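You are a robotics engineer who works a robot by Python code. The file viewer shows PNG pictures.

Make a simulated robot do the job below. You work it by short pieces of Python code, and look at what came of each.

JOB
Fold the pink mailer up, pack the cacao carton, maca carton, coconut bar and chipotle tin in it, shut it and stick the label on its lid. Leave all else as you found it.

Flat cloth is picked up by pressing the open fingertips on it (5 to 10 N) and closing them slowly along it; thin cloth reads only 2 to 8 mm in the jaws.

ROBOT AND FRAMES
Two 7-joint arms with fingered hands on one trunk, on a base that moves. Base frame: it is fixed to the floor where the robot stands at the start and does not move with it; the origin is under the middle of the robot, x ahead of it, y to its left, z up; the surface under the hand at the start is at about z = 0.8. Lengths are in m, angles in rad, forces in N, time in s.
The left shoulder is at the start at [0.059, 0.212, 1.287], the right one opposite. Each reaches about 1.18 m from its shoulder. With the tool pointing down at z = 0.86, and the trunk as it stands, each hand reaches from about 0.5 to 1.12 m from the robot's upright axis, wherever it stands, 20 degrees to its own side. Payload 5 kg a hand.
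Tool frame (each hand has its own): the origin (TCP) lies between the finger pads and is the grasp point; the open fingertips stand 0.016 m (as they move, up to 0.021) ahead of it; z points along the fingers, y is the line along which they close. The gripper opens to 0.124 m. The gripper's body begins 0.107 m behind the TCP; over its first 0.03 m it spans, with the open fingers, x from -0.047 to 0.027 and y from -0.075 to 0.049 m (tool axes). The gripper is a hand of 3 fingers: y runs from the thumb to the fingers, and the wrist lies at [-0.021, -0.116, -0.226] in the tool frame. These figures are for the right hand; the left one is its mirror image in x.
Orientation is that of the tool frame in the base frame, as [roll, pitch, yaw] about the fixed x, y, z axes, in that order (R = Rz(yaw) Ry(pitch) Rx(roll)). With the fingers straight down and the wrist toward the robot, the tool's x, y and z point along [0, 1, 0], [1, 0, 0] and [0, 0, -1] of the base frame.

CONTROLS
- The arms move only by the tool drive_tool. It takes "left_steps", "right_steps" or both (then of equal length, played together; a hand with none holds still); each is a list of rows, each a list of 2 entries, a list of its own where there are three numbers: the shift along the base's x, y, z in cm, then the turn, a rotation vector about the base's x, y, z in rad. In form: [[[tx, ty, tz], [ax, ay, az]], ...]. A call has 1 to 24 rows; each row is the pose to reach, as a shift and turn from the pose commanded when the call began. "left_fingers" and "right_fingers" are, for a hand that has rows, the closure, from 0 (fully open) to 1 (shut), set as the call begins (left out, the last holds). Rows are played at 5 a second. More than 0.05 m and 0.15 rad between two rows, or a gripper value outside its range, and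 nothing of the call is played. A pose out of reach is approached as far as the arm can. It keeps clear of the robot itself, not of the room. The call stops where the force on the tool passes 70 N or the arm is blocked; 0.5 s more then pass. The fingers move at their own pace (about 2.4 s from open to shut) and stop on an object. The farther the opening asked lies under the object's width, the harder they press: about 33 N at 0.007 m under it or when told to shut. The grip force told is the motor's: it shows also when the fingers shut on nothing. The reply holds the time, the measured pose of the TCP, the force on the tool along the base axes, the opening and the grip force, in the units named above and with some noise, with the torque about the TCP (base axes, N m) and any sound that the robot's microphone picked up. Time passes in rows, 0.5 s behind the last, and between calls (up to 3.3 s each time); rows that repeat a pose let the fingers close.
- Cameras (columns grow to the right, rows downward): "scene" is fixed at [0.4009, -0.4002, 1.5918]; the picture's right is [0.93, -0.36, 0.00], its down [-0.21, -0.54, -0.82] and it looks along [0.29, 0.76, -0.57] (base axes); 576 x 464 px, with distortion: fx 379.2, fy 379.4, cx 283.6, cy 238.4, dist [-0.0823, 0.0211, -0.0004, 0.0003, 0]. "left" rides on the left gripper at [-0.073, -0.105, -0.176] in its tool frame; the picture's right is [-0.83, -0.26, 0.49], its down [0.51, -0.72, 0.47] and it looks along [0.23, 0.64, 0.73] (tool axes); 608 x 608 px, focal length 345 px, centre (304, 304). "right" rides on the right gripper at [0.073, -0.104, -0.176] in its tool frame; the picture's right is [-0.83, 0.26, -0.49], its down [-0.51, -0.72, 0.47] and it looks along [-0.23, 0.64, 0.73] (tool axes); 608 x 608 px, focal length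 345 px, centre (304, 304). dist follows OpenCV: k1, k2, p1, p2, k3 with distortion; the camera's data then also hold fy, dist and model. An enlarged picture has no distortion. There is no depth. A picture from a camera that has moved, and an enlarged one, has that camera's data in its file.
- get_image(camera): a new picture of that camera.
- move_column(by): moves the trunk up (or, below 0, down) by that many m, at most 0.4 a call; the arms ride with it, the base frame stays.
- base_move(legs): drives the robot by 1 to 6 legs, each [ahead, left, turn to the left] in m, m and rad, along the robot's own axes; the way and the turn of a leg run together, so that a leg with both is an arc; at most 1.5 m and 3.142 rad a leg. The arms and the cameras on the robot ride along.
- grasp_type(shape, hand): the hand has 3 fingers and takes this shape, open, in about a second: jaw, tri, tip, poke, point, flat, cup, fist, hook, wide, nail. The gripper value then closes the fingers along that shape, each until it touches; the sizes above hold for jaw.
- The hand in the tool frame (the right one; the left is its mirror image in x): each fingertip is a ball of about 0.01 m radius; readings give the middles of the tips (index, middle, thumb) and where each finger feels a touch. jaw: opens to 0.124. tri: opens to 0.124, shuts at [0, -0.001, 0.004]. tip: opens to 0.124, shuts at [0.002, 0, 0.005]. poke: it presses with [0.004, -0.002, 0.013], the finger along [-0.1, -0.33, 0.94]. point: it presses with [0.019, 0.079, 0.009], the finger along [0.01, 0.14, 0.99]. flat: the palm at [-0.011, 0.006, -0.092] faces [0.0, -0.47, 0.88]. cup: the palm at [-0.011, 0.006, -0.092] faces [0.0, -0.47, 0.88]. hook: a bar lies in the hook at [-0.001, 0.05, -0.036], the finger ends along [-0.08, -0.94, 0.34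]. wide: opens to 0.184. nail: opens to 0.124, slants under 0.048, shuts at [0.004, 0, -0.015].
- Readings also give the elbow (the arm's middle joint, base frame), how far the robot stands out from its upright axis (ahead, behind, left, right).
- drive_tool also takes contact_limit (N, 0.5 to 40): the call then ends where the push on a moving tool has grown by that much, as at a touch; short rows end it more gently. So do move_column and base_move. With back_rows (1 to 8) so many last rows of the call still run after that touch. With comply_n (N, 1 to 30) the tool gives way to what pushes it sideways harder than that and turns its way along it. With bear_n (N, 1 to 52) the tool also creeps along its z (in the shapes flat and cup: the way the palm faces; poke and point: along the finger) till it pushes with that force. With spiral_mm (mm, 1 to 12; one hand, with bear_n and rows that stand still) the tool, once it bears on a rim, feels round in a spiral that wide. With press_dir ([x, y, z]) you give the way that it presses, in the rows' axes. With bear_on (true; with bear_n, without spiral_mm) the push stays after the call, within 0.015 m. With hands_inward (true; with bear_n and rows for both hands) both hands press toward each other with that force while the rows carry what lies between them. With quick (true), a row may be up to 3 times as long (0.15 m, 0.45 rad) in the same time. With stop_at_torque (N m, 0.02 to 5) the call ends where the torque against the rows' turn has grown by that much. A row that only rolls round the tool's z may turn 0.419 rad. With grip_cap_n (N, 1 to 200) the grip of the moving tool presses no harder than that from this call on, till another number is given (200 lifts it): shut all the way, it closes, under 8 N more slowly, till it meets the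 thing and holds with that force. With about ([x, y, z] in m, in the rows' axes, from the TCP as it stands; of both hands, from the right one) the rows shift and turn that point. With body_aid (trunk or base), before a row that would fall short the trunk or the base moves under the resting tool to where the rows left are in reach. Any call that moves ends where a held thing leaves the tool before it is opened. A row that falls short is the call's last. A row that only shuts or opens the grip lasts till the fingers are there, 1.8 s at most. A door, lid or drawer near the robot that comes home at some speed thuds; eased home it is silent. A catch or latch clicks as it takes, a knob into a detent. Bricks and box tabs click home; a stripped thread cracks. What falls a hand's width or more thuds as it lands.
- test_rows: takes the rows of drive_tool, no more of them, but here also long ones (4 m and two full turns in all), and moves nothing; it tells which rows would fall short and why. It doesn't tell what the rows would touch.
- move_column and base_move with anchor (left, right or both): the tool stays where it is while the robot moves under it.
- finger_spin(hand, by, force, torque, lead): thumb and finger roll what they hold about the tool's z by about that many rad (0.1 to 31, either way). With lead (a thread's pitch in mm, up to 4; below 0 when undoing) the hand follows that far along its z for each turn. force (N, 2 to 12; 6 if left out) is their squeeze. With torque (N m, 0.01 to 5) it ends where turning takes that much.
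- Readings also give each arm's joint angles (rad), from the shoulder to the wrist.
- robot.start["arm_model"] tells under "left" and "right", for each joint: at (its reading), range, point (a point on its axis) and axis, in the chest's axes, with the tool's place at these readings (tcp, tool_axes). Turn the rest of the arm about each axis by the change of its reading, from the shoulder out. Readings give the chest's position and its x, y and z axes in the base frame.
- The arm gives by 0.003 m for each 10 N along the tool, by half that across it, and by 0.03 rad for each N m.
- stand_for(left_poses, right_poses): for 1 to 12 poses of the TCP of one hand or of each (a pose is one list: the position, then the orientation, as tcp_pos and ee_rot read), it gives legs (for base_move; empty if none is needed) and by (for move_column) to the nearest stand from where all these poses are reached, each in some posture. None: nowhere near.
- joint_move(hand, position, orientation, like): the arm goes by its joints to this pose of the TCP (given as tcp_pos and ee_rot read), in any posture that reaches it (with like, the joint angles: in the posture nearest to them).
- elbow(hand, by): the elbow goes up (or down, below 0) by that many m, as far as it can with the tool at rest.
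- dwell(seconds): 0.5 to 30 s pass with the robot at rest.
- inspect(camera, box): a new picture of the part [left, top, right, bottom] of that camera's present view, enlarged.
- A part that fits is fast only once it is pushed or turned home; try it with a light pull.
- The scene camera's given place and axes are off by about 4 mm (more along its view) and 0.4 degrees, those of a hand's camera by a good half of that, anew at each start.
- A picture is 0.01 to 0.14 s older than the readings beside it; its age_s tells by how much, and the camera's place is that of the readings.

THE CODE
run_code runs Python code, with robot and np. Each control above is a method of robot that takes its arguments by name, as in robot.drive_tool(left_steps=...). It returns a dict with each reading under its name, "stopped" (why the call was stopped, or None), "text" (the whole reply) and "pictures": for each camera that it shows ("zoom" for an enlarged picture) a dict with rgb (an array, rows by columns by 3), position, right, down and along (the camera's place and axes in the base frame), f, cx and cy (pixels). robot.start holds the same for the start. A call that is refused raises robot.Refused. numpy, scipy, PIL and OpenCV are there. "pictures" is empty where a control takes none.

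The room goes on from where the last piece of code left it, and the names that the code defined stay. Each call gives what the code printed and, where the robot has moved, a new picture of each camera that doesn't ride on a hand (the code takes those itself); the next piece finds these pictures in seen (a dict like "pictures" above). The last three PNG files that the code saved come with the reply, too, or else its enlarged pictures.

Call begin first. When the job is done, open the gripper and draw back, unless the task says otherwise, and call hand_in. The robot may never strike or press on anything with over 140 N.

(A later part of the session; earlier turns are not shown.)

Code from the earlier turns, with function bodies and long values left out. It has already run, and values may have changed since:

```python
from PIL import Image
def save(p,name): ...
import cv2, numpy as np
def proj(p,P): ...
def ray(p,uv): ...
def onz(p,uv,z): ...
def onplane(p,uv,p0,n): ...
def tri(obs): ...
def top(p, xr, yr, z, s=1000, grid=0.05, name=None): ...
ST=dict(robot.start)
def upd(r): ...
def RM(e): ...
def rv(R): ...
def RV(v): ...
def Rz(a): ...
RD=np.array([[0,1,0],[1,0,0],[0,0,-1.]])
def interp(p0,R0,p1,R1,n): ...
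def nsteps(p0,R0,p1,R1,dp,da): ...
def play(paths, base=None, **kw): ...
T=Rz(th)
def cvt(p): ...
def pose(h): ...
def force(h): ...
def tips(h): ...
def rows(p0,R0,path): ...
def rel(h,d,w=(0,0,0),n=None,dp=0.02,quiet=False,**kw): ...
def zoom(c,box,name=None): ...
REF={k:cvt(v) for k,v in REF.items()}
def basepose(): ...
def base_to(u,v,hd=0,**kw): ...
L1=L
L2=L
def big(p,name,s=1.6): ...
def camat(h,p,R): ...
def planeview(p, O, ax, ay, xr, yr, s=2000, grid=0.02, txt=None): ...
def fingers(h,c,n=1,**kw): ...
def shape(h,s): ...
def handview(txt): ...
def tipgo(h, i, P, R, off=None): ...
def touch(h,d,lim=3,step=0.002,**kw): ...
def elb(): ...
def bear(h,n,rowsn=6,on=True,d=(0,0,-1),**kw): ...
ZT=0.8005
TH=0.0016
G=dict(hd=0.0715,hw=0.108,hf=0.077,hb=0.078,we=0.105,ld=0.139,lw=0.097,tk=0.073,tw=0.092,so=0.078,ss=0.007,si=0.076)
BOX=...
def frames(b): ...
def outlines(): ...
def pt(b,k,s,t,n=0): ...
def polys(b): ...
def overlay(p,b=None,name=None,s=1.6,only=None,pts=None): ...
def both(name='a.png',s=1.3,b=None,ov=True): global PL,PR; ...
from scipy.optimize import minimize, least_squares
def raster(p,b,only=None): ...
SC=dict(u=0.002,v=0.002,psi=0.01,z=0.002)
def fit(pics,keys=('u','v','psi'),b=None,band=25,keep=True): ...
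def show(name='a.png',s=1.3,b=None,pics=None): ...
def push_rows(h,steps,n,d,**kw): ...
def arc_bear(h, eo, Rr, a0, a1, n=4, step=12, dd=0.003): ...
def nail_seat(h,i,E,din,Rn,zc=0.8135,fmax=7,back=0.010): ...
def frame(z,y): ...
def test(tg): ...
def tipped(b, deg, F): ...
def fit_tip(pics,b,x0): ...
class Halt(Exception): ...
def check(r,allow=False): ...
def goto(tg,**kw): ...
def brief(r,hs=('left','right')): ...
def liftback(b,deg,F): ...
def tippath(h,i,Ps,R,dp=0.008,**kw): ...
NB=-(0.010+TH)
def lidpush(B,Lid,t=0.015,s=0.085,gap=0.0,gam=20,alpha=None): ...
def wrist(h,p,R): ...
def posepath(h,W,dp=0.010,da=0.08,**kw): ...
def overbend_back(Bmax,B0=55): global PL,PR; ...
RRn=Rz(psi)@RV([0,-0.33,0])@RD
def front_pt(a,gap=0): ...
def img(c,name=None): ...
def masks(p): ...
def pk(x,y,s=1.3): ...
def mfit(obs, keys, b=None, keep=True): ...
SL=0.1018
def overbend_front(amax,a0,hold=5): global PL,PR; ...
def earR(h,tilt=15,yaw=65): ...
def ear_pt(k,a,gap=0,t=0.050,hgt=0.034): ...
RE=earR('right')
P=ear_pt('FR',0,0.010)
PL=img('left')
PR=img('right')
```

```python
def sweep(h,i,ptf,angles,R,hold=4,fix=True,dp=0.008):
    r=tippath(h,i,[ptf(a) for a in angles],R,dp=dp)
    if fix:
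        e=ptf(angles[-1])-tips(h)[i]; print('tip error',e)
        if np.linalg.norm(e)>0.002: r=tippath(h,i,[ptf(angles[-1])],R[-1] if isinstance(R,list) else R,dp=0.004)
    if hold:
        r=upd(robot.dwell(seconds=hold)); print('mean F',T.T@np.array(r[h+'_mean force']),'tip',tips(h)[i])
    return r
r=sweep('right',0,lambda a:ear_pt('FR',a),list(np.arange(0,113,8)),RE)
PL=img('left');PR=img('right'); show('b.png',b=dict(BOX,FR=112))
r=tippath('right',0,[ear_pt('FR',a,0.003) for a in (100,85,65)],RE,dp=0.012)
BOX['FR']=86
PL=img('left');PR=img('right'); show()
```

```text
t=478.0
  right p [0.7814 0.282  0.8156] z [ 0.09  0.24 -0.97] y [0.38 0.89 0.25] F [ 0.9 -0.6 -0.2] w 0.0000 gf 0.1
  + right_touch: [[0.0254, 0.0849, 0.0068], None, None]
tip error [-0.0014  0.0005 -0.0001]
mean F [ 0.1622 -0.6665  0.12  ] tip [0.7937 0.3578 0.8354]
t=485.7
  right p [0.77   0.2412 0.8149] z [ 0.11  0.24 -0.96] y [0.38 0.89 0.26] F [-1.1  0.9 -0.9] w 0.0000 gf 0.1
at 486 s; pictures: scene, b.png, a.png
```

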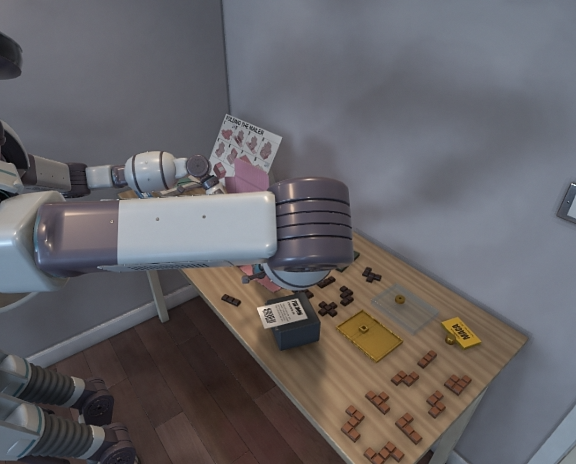

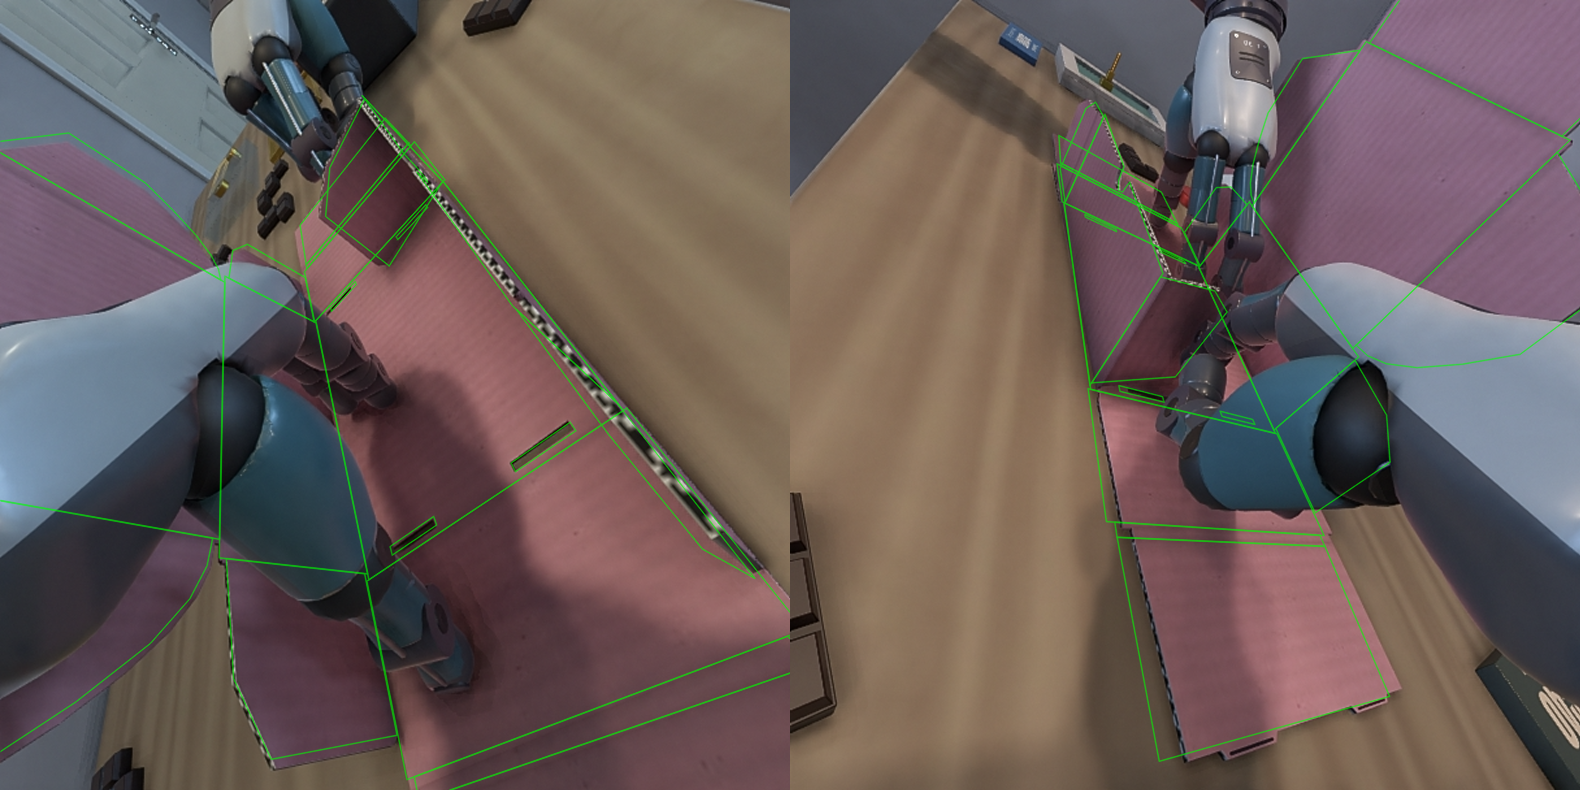

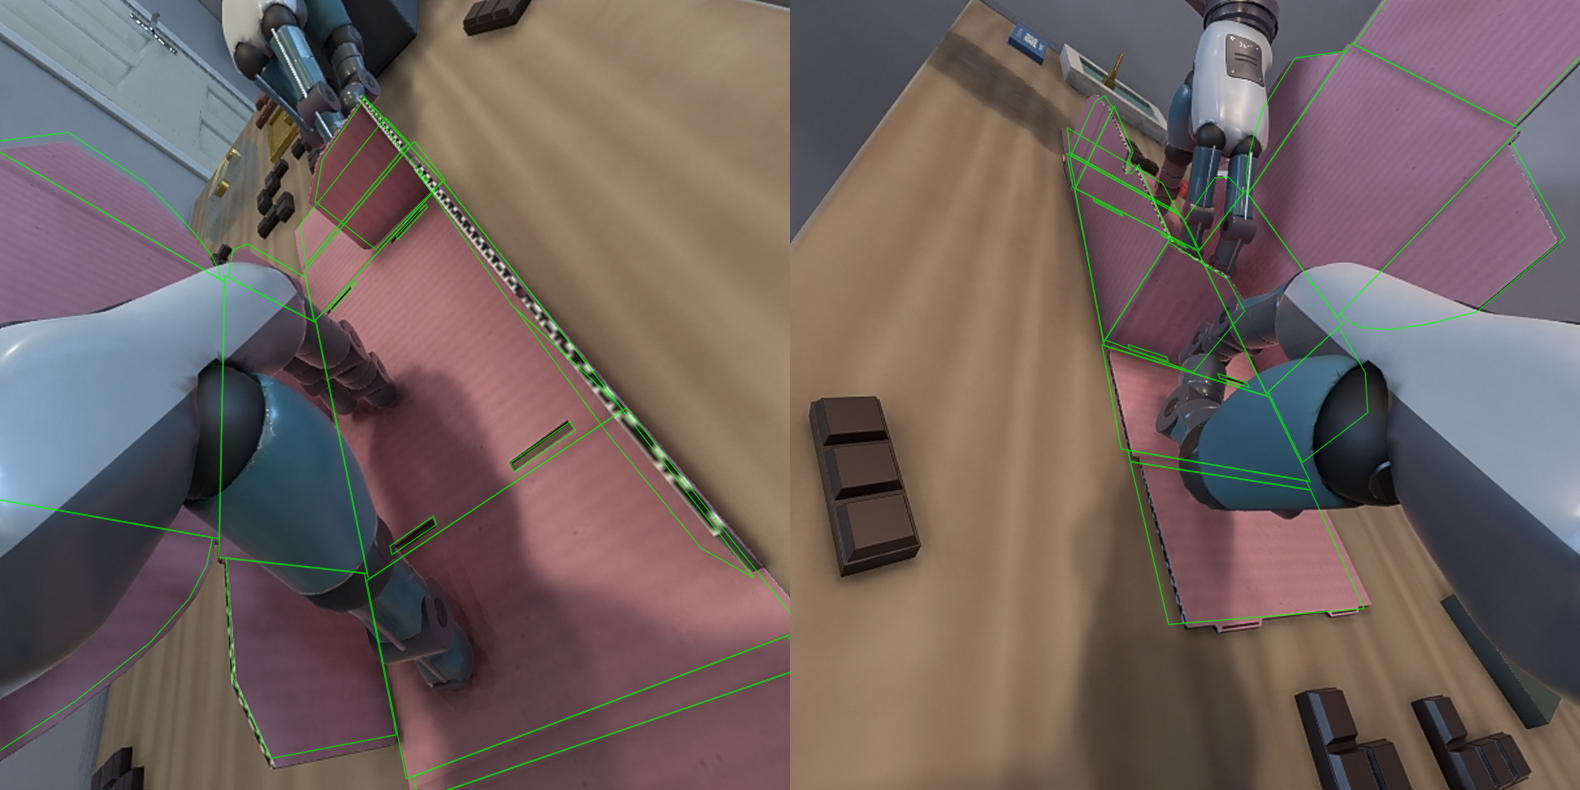

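```python
fit([PL,PR],keys=('u','v','psi'))
def bp(a,b,z): return pt(BOX,'base',a,b,z)
RE=earR('right')
r=tippath('right',0,[bp(-0.01,-0.205,0.04),bp(0.098,-0.205,0.04),ear_pt('BR',0,0.010)],RE,dp=0.015); print(tips('right'))
PL=img('left');PR=img('right'); show('c.png')
r=sweep('right',0,lambda a:ear_pt('BR',a),list(np.arange(0,115,6)),RE,dp=0.01)
PL=img('left');PR=img('right'); show('b.png',b=dict(BOX,BR=114))
r=tippath('right',0,[ear_pt('BR',a,0.003) for a in (100,85,65)]+[bp(0.0,-0.19,0.06)],RE,dp=0.012)
BOX['BR']=86
PL=img('left');PR=img('right'); show()
```

```text
fit {'u': 0.8112, 'v': 0.4576, 'psi': 0.0583}
t=489.7
  right p [0.9054 0.231  0.8158] z [ 0.09  0.24 -0.97] y [0.36 0.9  0.26] F [ 0.7 -0.3  0.6] w 0.0000 gf 0.0
[[0.9151 0.3082 0.8362]
 [0.9087 0.2016 0.8805]
 [0.8939 0.265  0.857 ]]
t=496.8
  right p [0.8279 0.2857 0.817 ] z [ 0.1   0.25 -0.96] y [0.36 0.9  0.27] F [-0.6 -0.7  0.7] w 0.0000 gf 0.1
  + right_touch: [[0.0139, 0.0874, 0.008], None, None]
tip error [0.0016 0.0025 0.0021]
t=497.7
  right p [0.8298 0.2889 0.8201] z [ 0.09  0.24 -0.97] y [0.36 0.9  0.26] F [-0.2 -0.4  0.8] w 0.0000 gf 0.1
  + right_touch: [[0.0133, 0.0866, 0.0073], None, None]
mean F [-0.2698 -0.8482  0.1   ] tip [0.8413 0.3655 0.8407]
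t=506.8
  right p [0.812  0.191  0.8414] z [ 0.09  0.24 -0.97] y [0.36 0.9  0.26] F [0.6 0.3 0. ] w 0.0000 gf 0.0
at 507 s; pictures: scene, c.png, b.png, a.png
```

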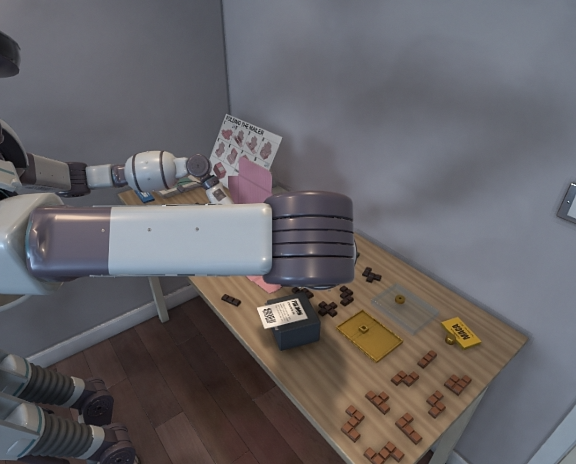

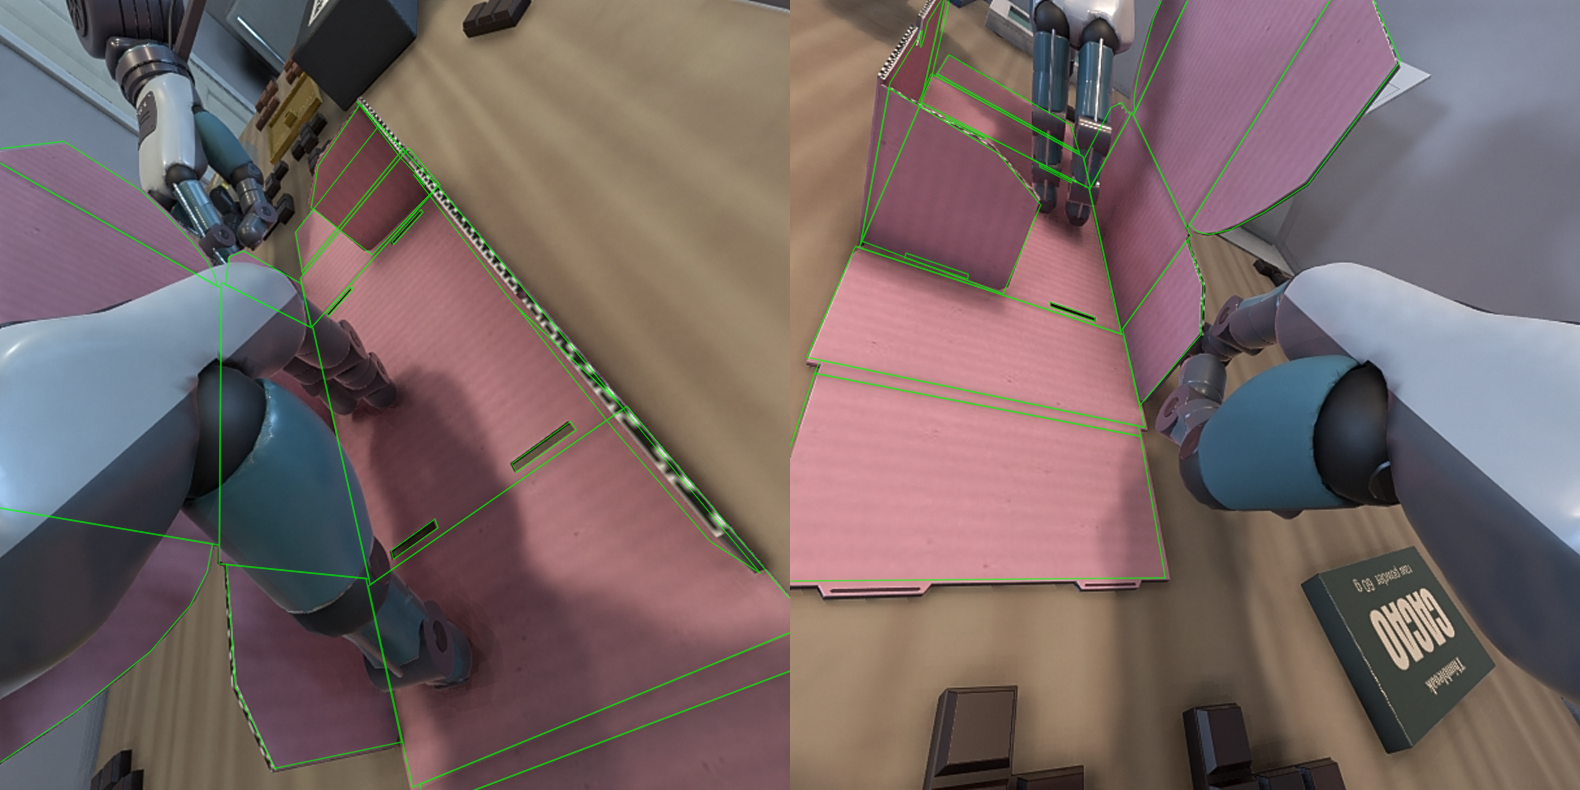

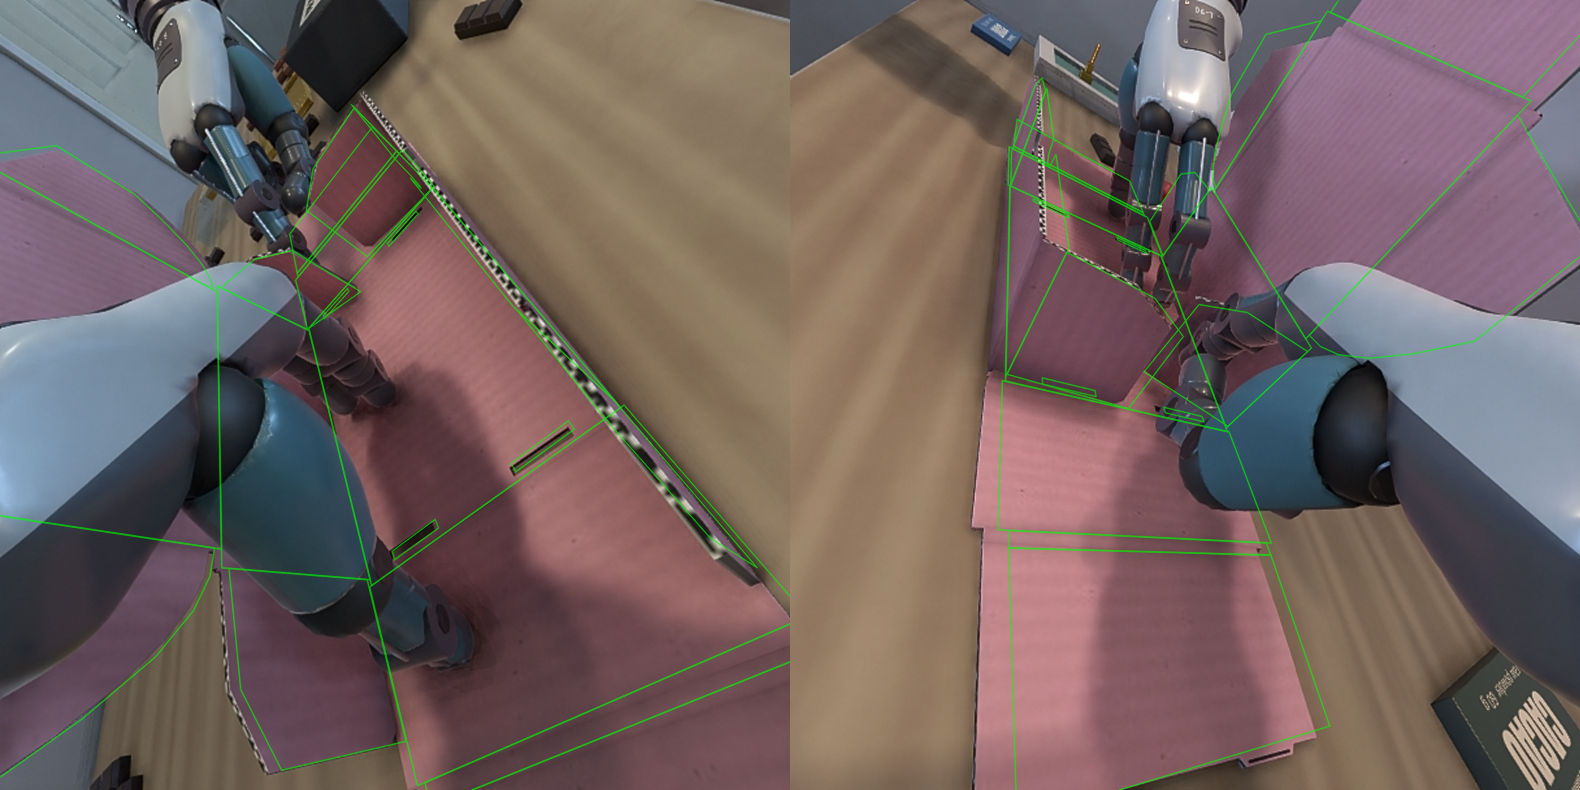

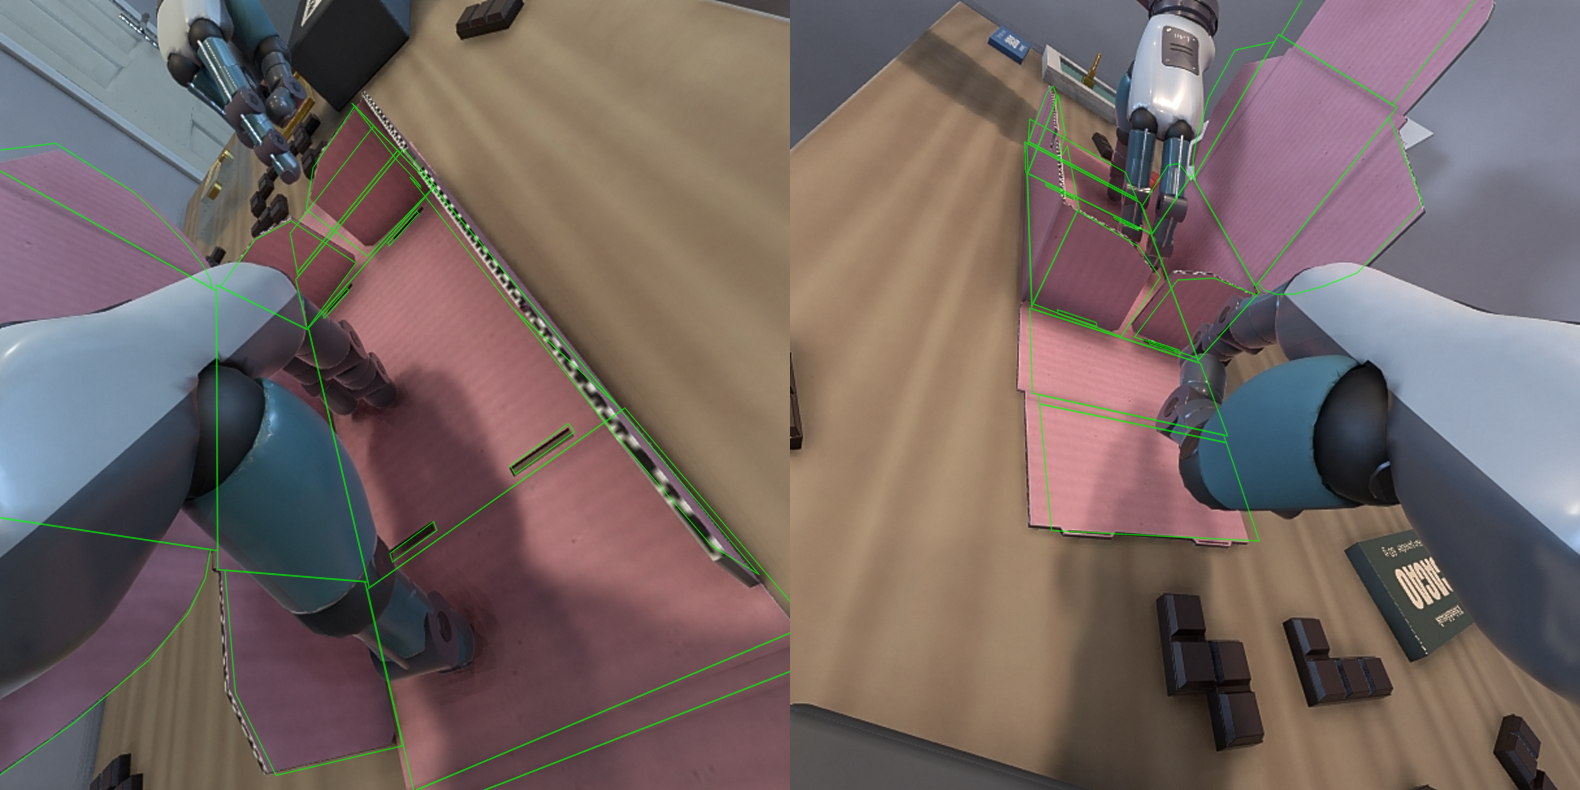

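```python
for p,uv,z in [(L1,(376,600),0),(L1,(358,535),0),(L2,(325,600),0),(L2,(333,535),0),(L1,(173,516),ZT),(L2,(161,429),ZT),(REF['scene'],(60,366),0),(REF['scene'],(150,324),0)]: print(onz(p,uv,z))
r=goto({'right':(pose('right')[0]+[-0.01,-0.02,0.12],None)})
r=rel('left',[0,0,0.13],n=8)
r=goto({'left':([0.76,0.64,0.97],Rz(-1.0)@RD)}); elb()
RRh=Rz(np.pi/2+BOX['psi'])@RD
r=goto({'right':([0.79,0.30,0.96],RRh)}); shape('right','jaw'); fingers('right',0,3)
PL=img('left');PR=img('right'); BOX.update(BR=88,psi=0.035); fit([PL,PR],keys=('u','v','psi','B','Lid')); show()
```

```text
[0.3965 1.1518 0.    ]
[0.5628 1.1451 0.    ]
[0.2534 1.1205 0.    ]
[0.4216 1.134  0.    ]
[0.5991 1.1335 0.8005]
[0.6003 1.1313 0.8005]
[0.0801 1.0984 0.    ]
[0.5634 1.0904 0.    ]
t=510.9
  right p [0.8011 0.1698 0.96  ] z [ 0.09  0.24 -0.97] y [0.36 0.9  0.26] F [ 0.5  1.  -1. ] w 0.0000 gf 0.1
t=513.1
  left p [0.8337 0.5439 0.9395] z [ 0.24  0.01 -0.97] y [ 0.03 -1.   -0.  ] F [-0.   0.2 -0.5] w 0.1191 gf 0.0
t=515.1
  left p [0.7632 0.6397 0.9692] z [ 0. -0. -1.] y [ 0.54 -0.84  0.  ] F [ 0.3 -0.2 -0.9] w 0.1191 gf 0.1
elbows [0.334 0.958 1.13 ] [ 0.497 -0.228  1.418]
t=516.7
  right p [0.7873 0.3009 0.9605] z [-0. -0. -1.] y [-0.06  1.   -0.  ] F [-0.3 -0.1  0. ] w 0.0000 gf 0.0
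fit {'u': 0.8082, 'v': 0.4584, 'psi': 0.0328, 'B': 79.3041, 'Lid': 9.5535}
at 520 s; pictures: scene, a.png
```

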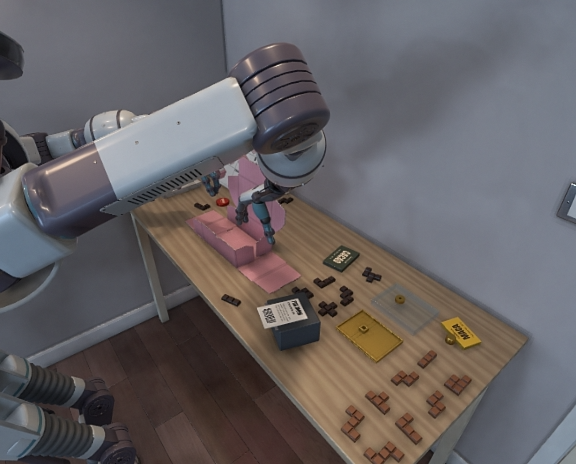

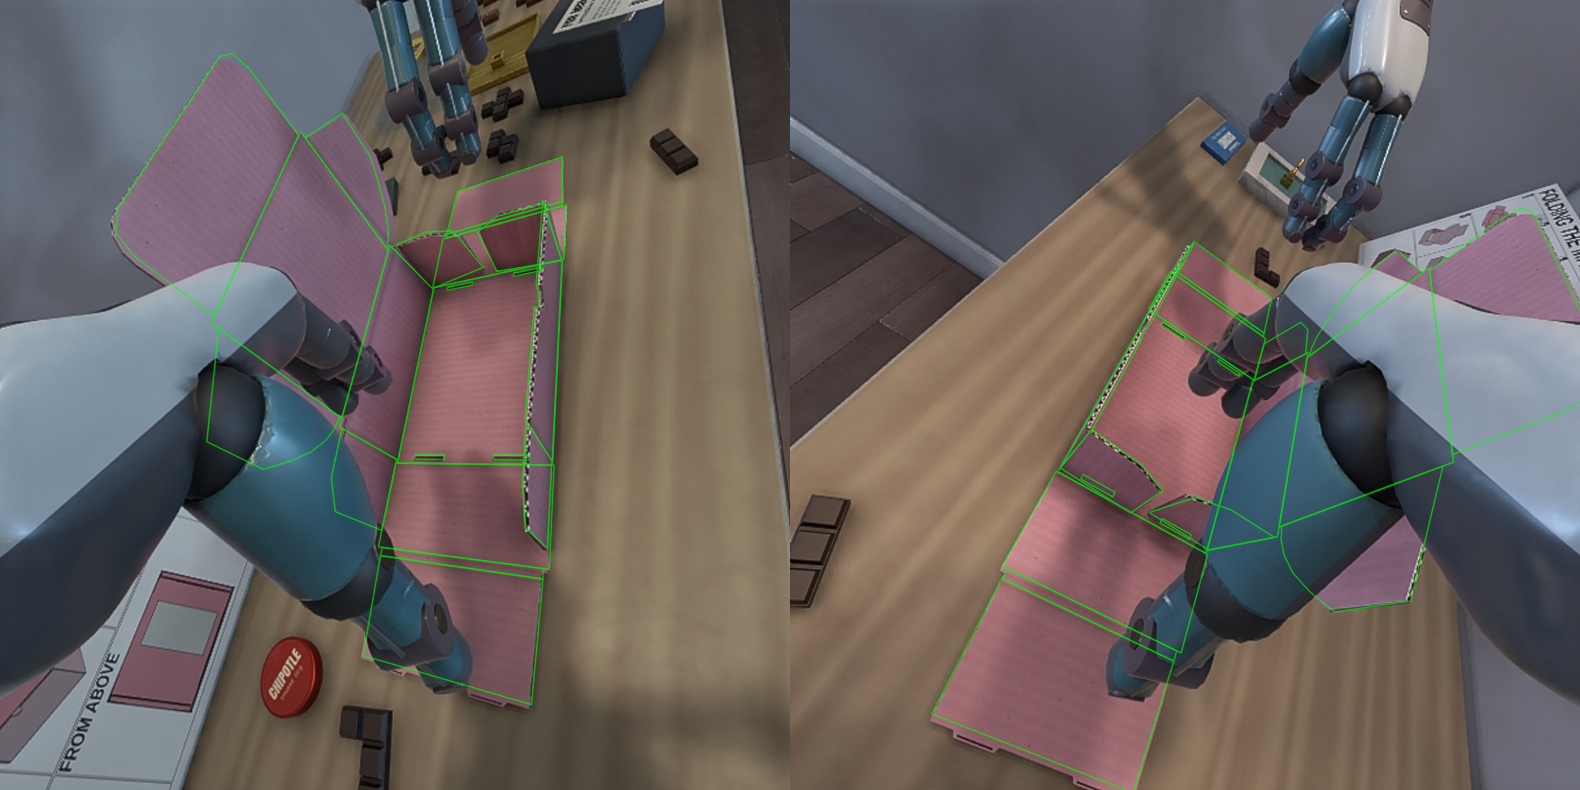

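```python
def ztop(c,box,name=None,s=1.3,b=None):
    p=zoom(c,box); im=overlay(p,b,s=s)
    if name: Image.fromarray(im).save(name)
    return p,im
z1=zoom('left',[280,140,450,310]); z2=zoom('right',[190,290,360,460])
r=upd(robot.dwell(seconds=30))
z3=zoom('left',[280,140,450,310])
Image.fromarray(np.hstack([cv2.resize(z['rgb'],None,fx=1.3,fy=1.3) for z in (z1,z2)])).save('a.png')
Image.fromarray(np.hstack([overlay(z,s=1.3) for z in (z1,z3)])).save('b.png')
```

```text
at 553 s; pictures: scene, a.png, b.png
```

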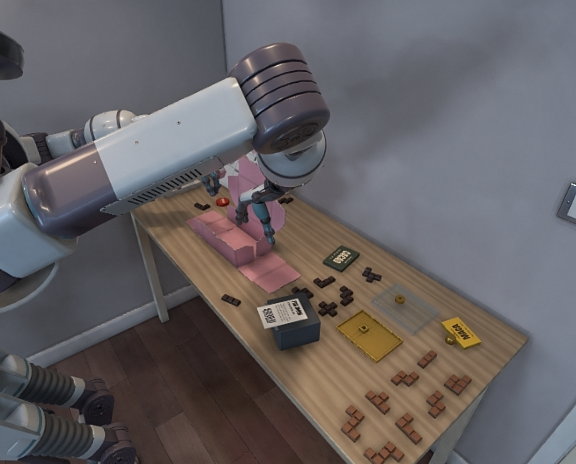

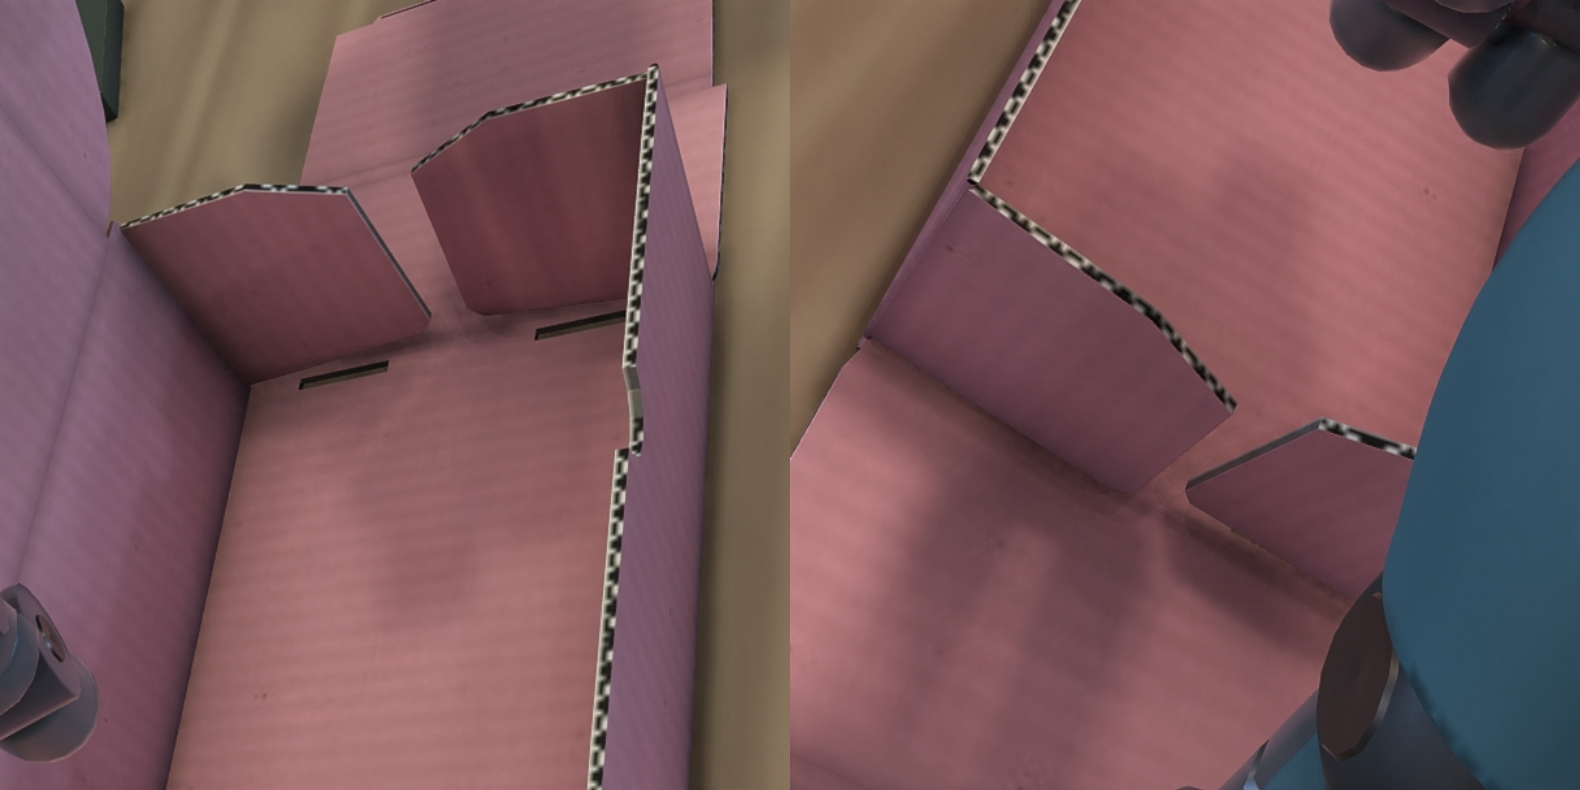

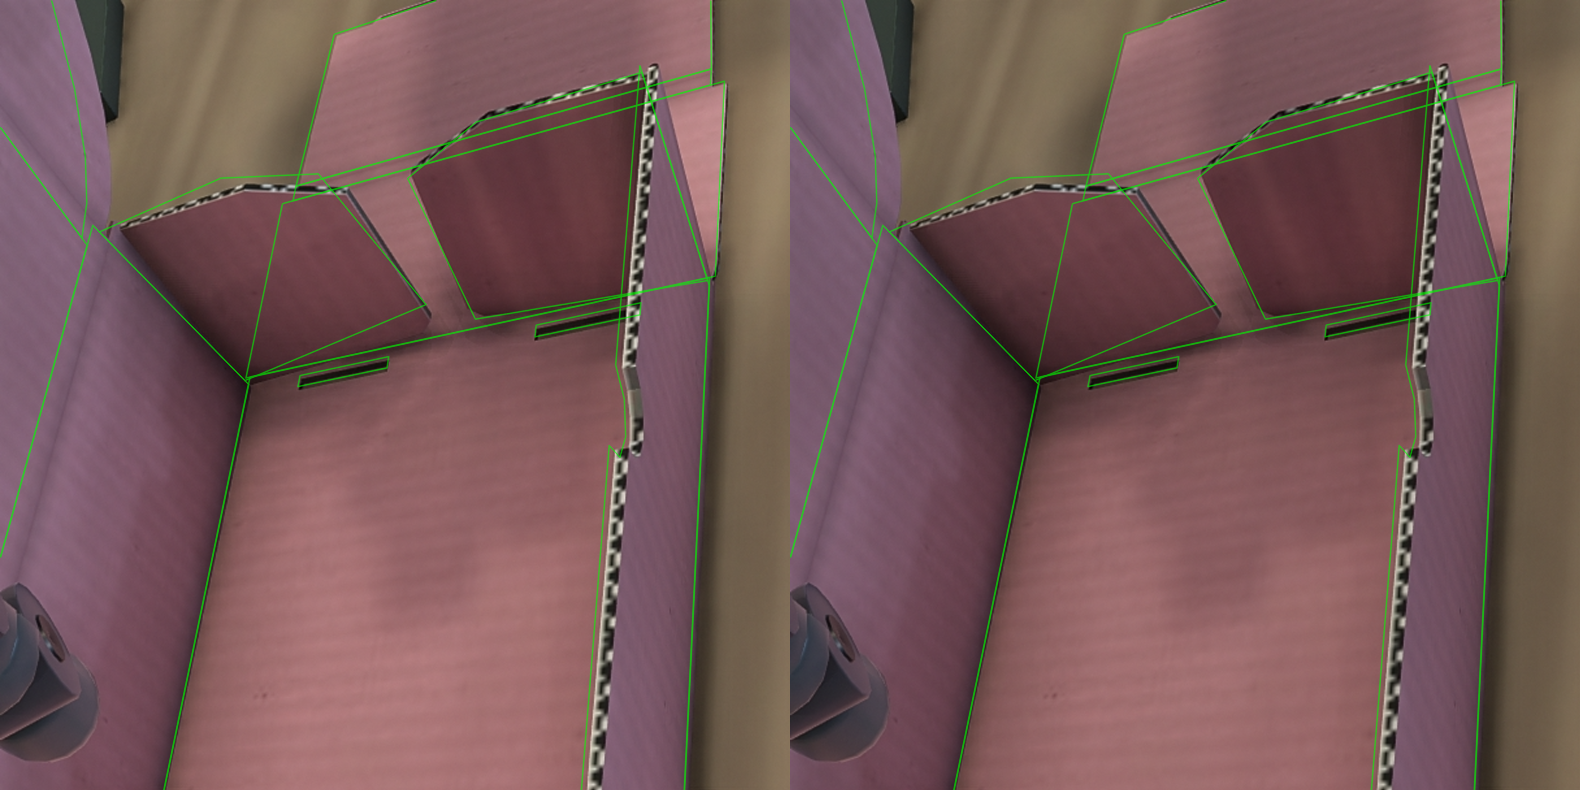

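```python
PLs,PRs=PL,PR
PL,PR=z1,z2
obs=[('base',0.038,-SL,0,pk(344,375)),('base',G['hd'],-G['we'],0,pk(250,384)),('B',G['hb'],-G['we'],0,pk(113,222)),('BR',0.043,0.072,-TH/2,pk(244,187)),('BR',0.067,0.059,-TH/2,pk(347,190)),
 ('FR',0.043,0.072,-TH/2,pk(489,116)),('FR',0.067,0.059,-TH/2,pk(413,169)),('F',G['hf'],-G['we'],-TH/2,pk(654,66)),('F',G['hf'],0.011,-TH/2,pk(621,451)),('SR2',G['si'],0.066,0,pk(336,36)),('SR',G['so'],-0.073,0,pk(725,86)),
 ('F',G['hf'],-G['we'],-TH/2,pk(973,181)),('FR',0.067,0.059,-TH/2,pk(1233,408)),('BR',0.067,0.059,-TH/2,pk(1322,423))]
PL,PR=PLs,PRs
obs+=[('Lid',G['ld'],-G['lw'],0,pk(300,131)),('Lid',G['ld'],G['lw'],0,pk(214,318)),('base',0.038,SL,0,pk(429,457)),('SL2',G['si'],-0.066,0,pk(532,704)),('SR2',G['si'],-0.066,0,pk(932,719)),('Lid',G['ld'],G['lw'],0,pk(1428,270))]
mfit(obs,('u','v','psi','F','B','Lid','FR','BR')); show()
```

```text
mfit {'u': 0.8083, 'v': 0.4587, 'psi': 0.0324, 'F': 88.4243, 'B': 84.4086, 'Lid': 2.1771, 'FR': 85.105, 'BR': 89.6436} res [-1.3 -1.9 -1.4  0.8 -1.9 -3.1  2.2 -4.3 -1.4 -3.2 -4.6 -2.  -0.8 -0.9 -1.6 -1.9  1.3 -4.9 -1.5 -0.8 -0.6 -3.   3.1 -5.2 -0.1 -0.9 -0.2 -3.7  0.7 -0.6 -2.
  3.1  0.3  0.4 -0.7  0.9  0.3 -4.6  0.7 -3.2]
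at 553 s; pictures: a.png
```

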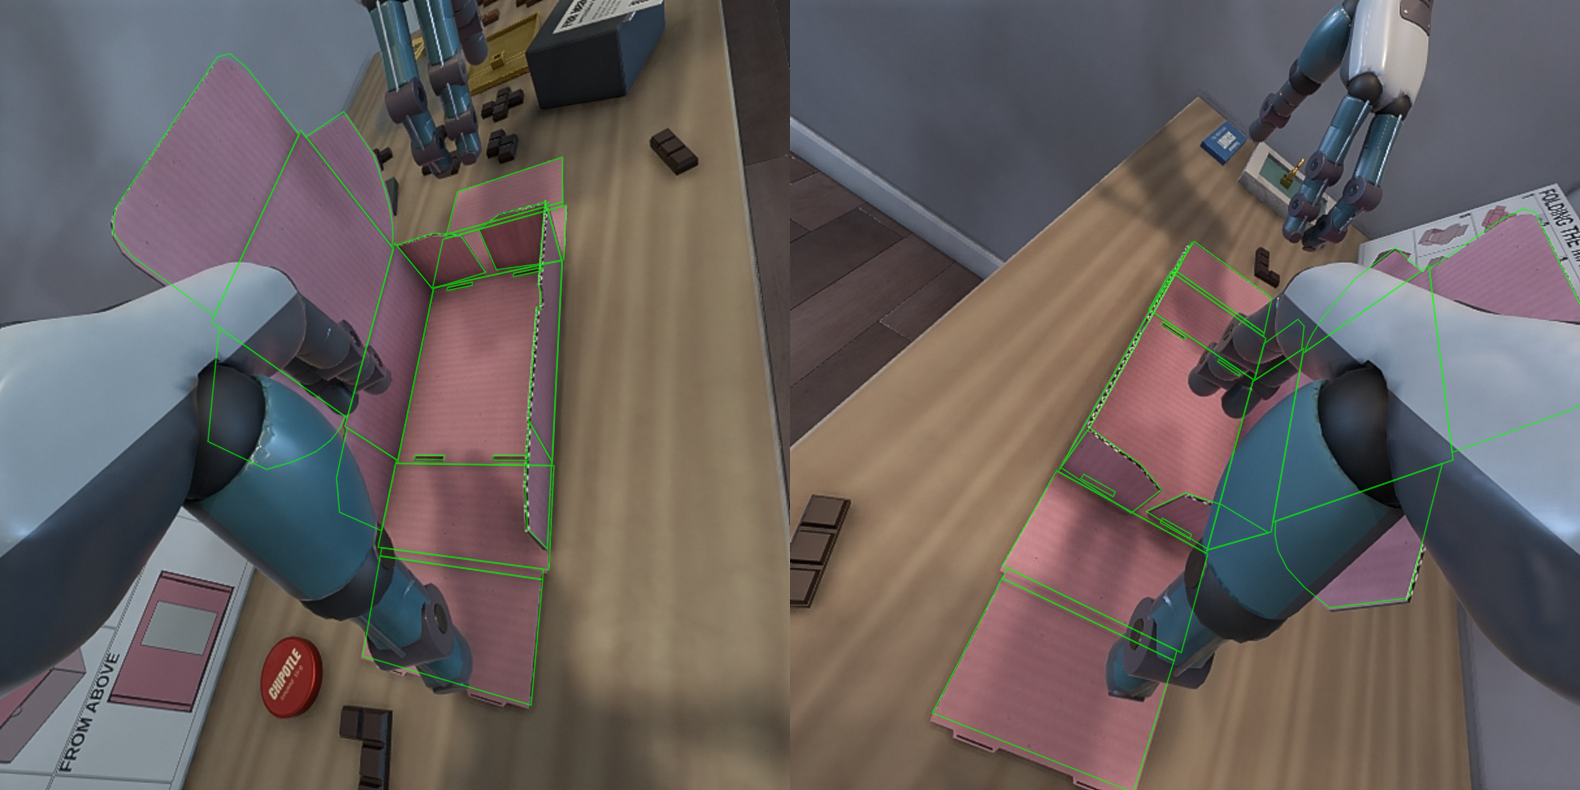

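```python
def hold_at(h,P,R,n=16,z0=0.93):
    r=goto({h:([P[0],P[1],z0],R)},quiet=True); r=goto({h:([P[0],P[1],0.828],R)},dp=0.02,quiet=True)
    r=touch(h,[0,0,-0.02],lim=4,quiet=True); r=bear(h,n); print(tips(h))
RRh=Rz(np.pi/2+BOX['psi'])@RD
LE=earR('left')
r=goto({'left':([0.70,0.70,0.94],LE)}); shape('left','point'); print(ST['left_fingertips']); elb()
hold_at('right',bp(-0.003,-0.103,0),RRh); elb()
P=ear_pt('FL',0,0.010)
r=tippath('left',0,[P+[0,0,0.07],P],LE,dp=0.015); print(tips('left'),P); elb()
PL=img('left');PR=img('right'); show()
```

```text
t=556.2
  left p [0.7012 0.7    0.9412] z [ 0.12 -0.23 -0.97] y [ 0.44 -0.86  0.26] F [ 0.  -0.2 -0.3] w 0.1191 gf 0.0
[[-0.0185, 0.0749, 0.0028], [0.0145, -0.0097, -0.0629], [-0.0254, 0.0387, -0.0318]]
elbows [0.227 0.999 1.202] [ 0.586 -0.086  1.456]
t=565.2
  right p [0.8099 0.3537 0.8163] z [ 0.02  0.03 -1.  ] y [-0.03  1.    0.03] F [-0.7 -2.1 17.2] w 0.1129 gf 0.0
  + right_mean force: [-0.22, -2.01, 13.22]
  + right_touch: [None, [-0.0099, 0.0757, 0.016], [0.0, -0.0735, 0.0113]]
[[0.7989 0.4246 0.8156]
 [0.823  0.4263 0.8137]
 [0.8118 0.2824 0.812 ]]
elbows [0.225 1.    1.203] [ 0.638 -0.04   1.329]
t=568.5
  left p [0.695  0.6789 0.8214] z [ 0.12 -0.22 -0.97] y [ 0.44 -0.86  0.25] F [-0.  -0.4  0. ] w 0.0000 gf 0.0
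[[0.7108 0.608  0.8362]
 [0.6953 0.7088 0.8856]
 [0.6866 0.6443 0.8611]] [0.7093 0.6106 0.8355]
elbows [0.235 0.983 1.123] [ 0.635 -0.038  1.33 ]
at 569 s; pictures: scene, a.png
```

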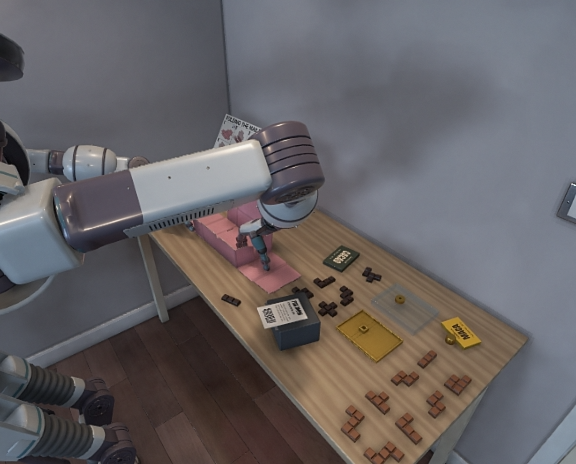

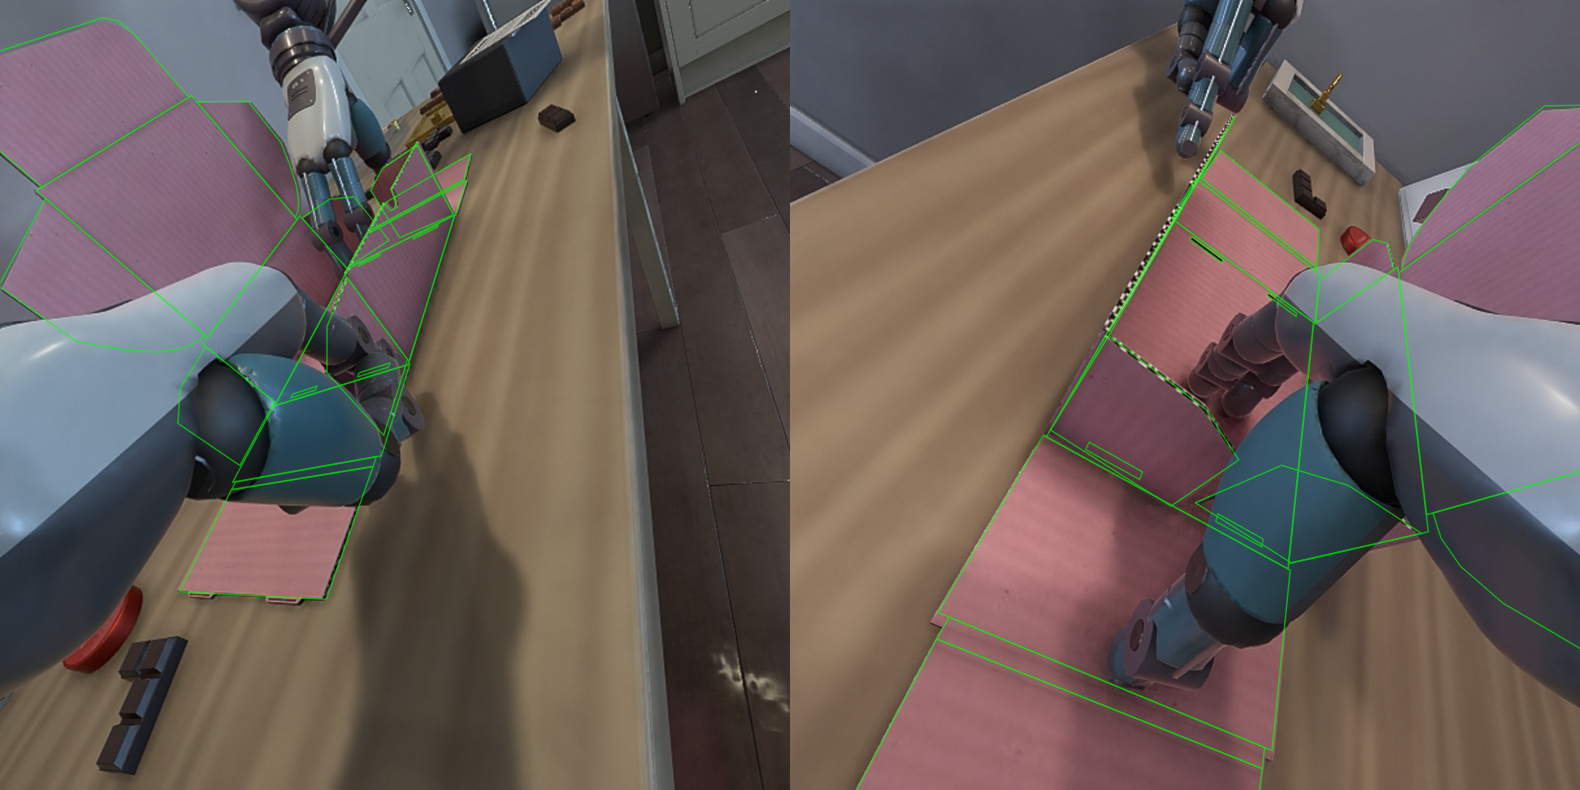

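```python
r=sweep('left',0,lambda a:ear_pt('FL',a),list(np.arange(0,115,6)),LE,dp=0.01)
r=tippath('left',0,[ear_pt('FL',a,0.003) for a in (100,85,65)],LE,dp=0.012)
BOX['FL']=87
r=tippath('left',0,[bp(-0.01,0.205,0.04),bp(0.10,0.205,0.04),ear_pt('BL',0,0.010)],LE,dp=0.015); print(tips('left')); elb()
PL=img('left');PR=img('right'); fit([PL,PR],keys=('u','v','psi')); show()
```

```text
t=575.7
  left p [0.7691 0.6255 0.8224] z [ 0.12 -0.24 -0.96] y [ 0.43 -0.86  0.26] F [-0.7  0.8 -1.1] w 0.0000 gf 0.1
  + left_touch: [[-0.0249, 0.0857, 0.0068], None, None]
tip error [-0.0025  0.0047 -0.007 ]
t=577.0
  left p [0.764  0.6305 0.8146] z [ 0.11 -0.23 -0.97] y [ 0.44 -0.86  0.26] F [ 0.2  0.9 -0.1] w 0.0000 gf 0.2
  + left_touch: [[-0.0247, 0.0858, 0.0068], None, None]
mean F [0.2296 0.6827 0.03  ] tip [0.7817 0.5549 0.835 ]
t=583.0
  left p [0.7537 0.6717 0.8191] z [ 0.11 -0.23 -0.97] y [ 0.44 -0.86  0.26] F [0.3 0.1 0.6] w 0.1189 gf 0.2
t=587.0
  left p [0.8825 0.6919 0.8131] z [ 0.13 -0.23 -0.97] y [ 0.43 -0.86  0.26] F [ 0.3 -0.6  0. ] w 0.1189 gf 0.1
[[0.8987 0.6168 0.833 ]
 [0.8824 0.722  0.8773]
 [0.8739 0.6579 0.854 ]]
elbows [0.387 0.893 1.038] [ 0.638 -0.037  1.327]
fit {'u': 0.8087, 'v': 0.4603, 'psi': 0.0321}
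at 588 s; pictures: scene, a.png
```

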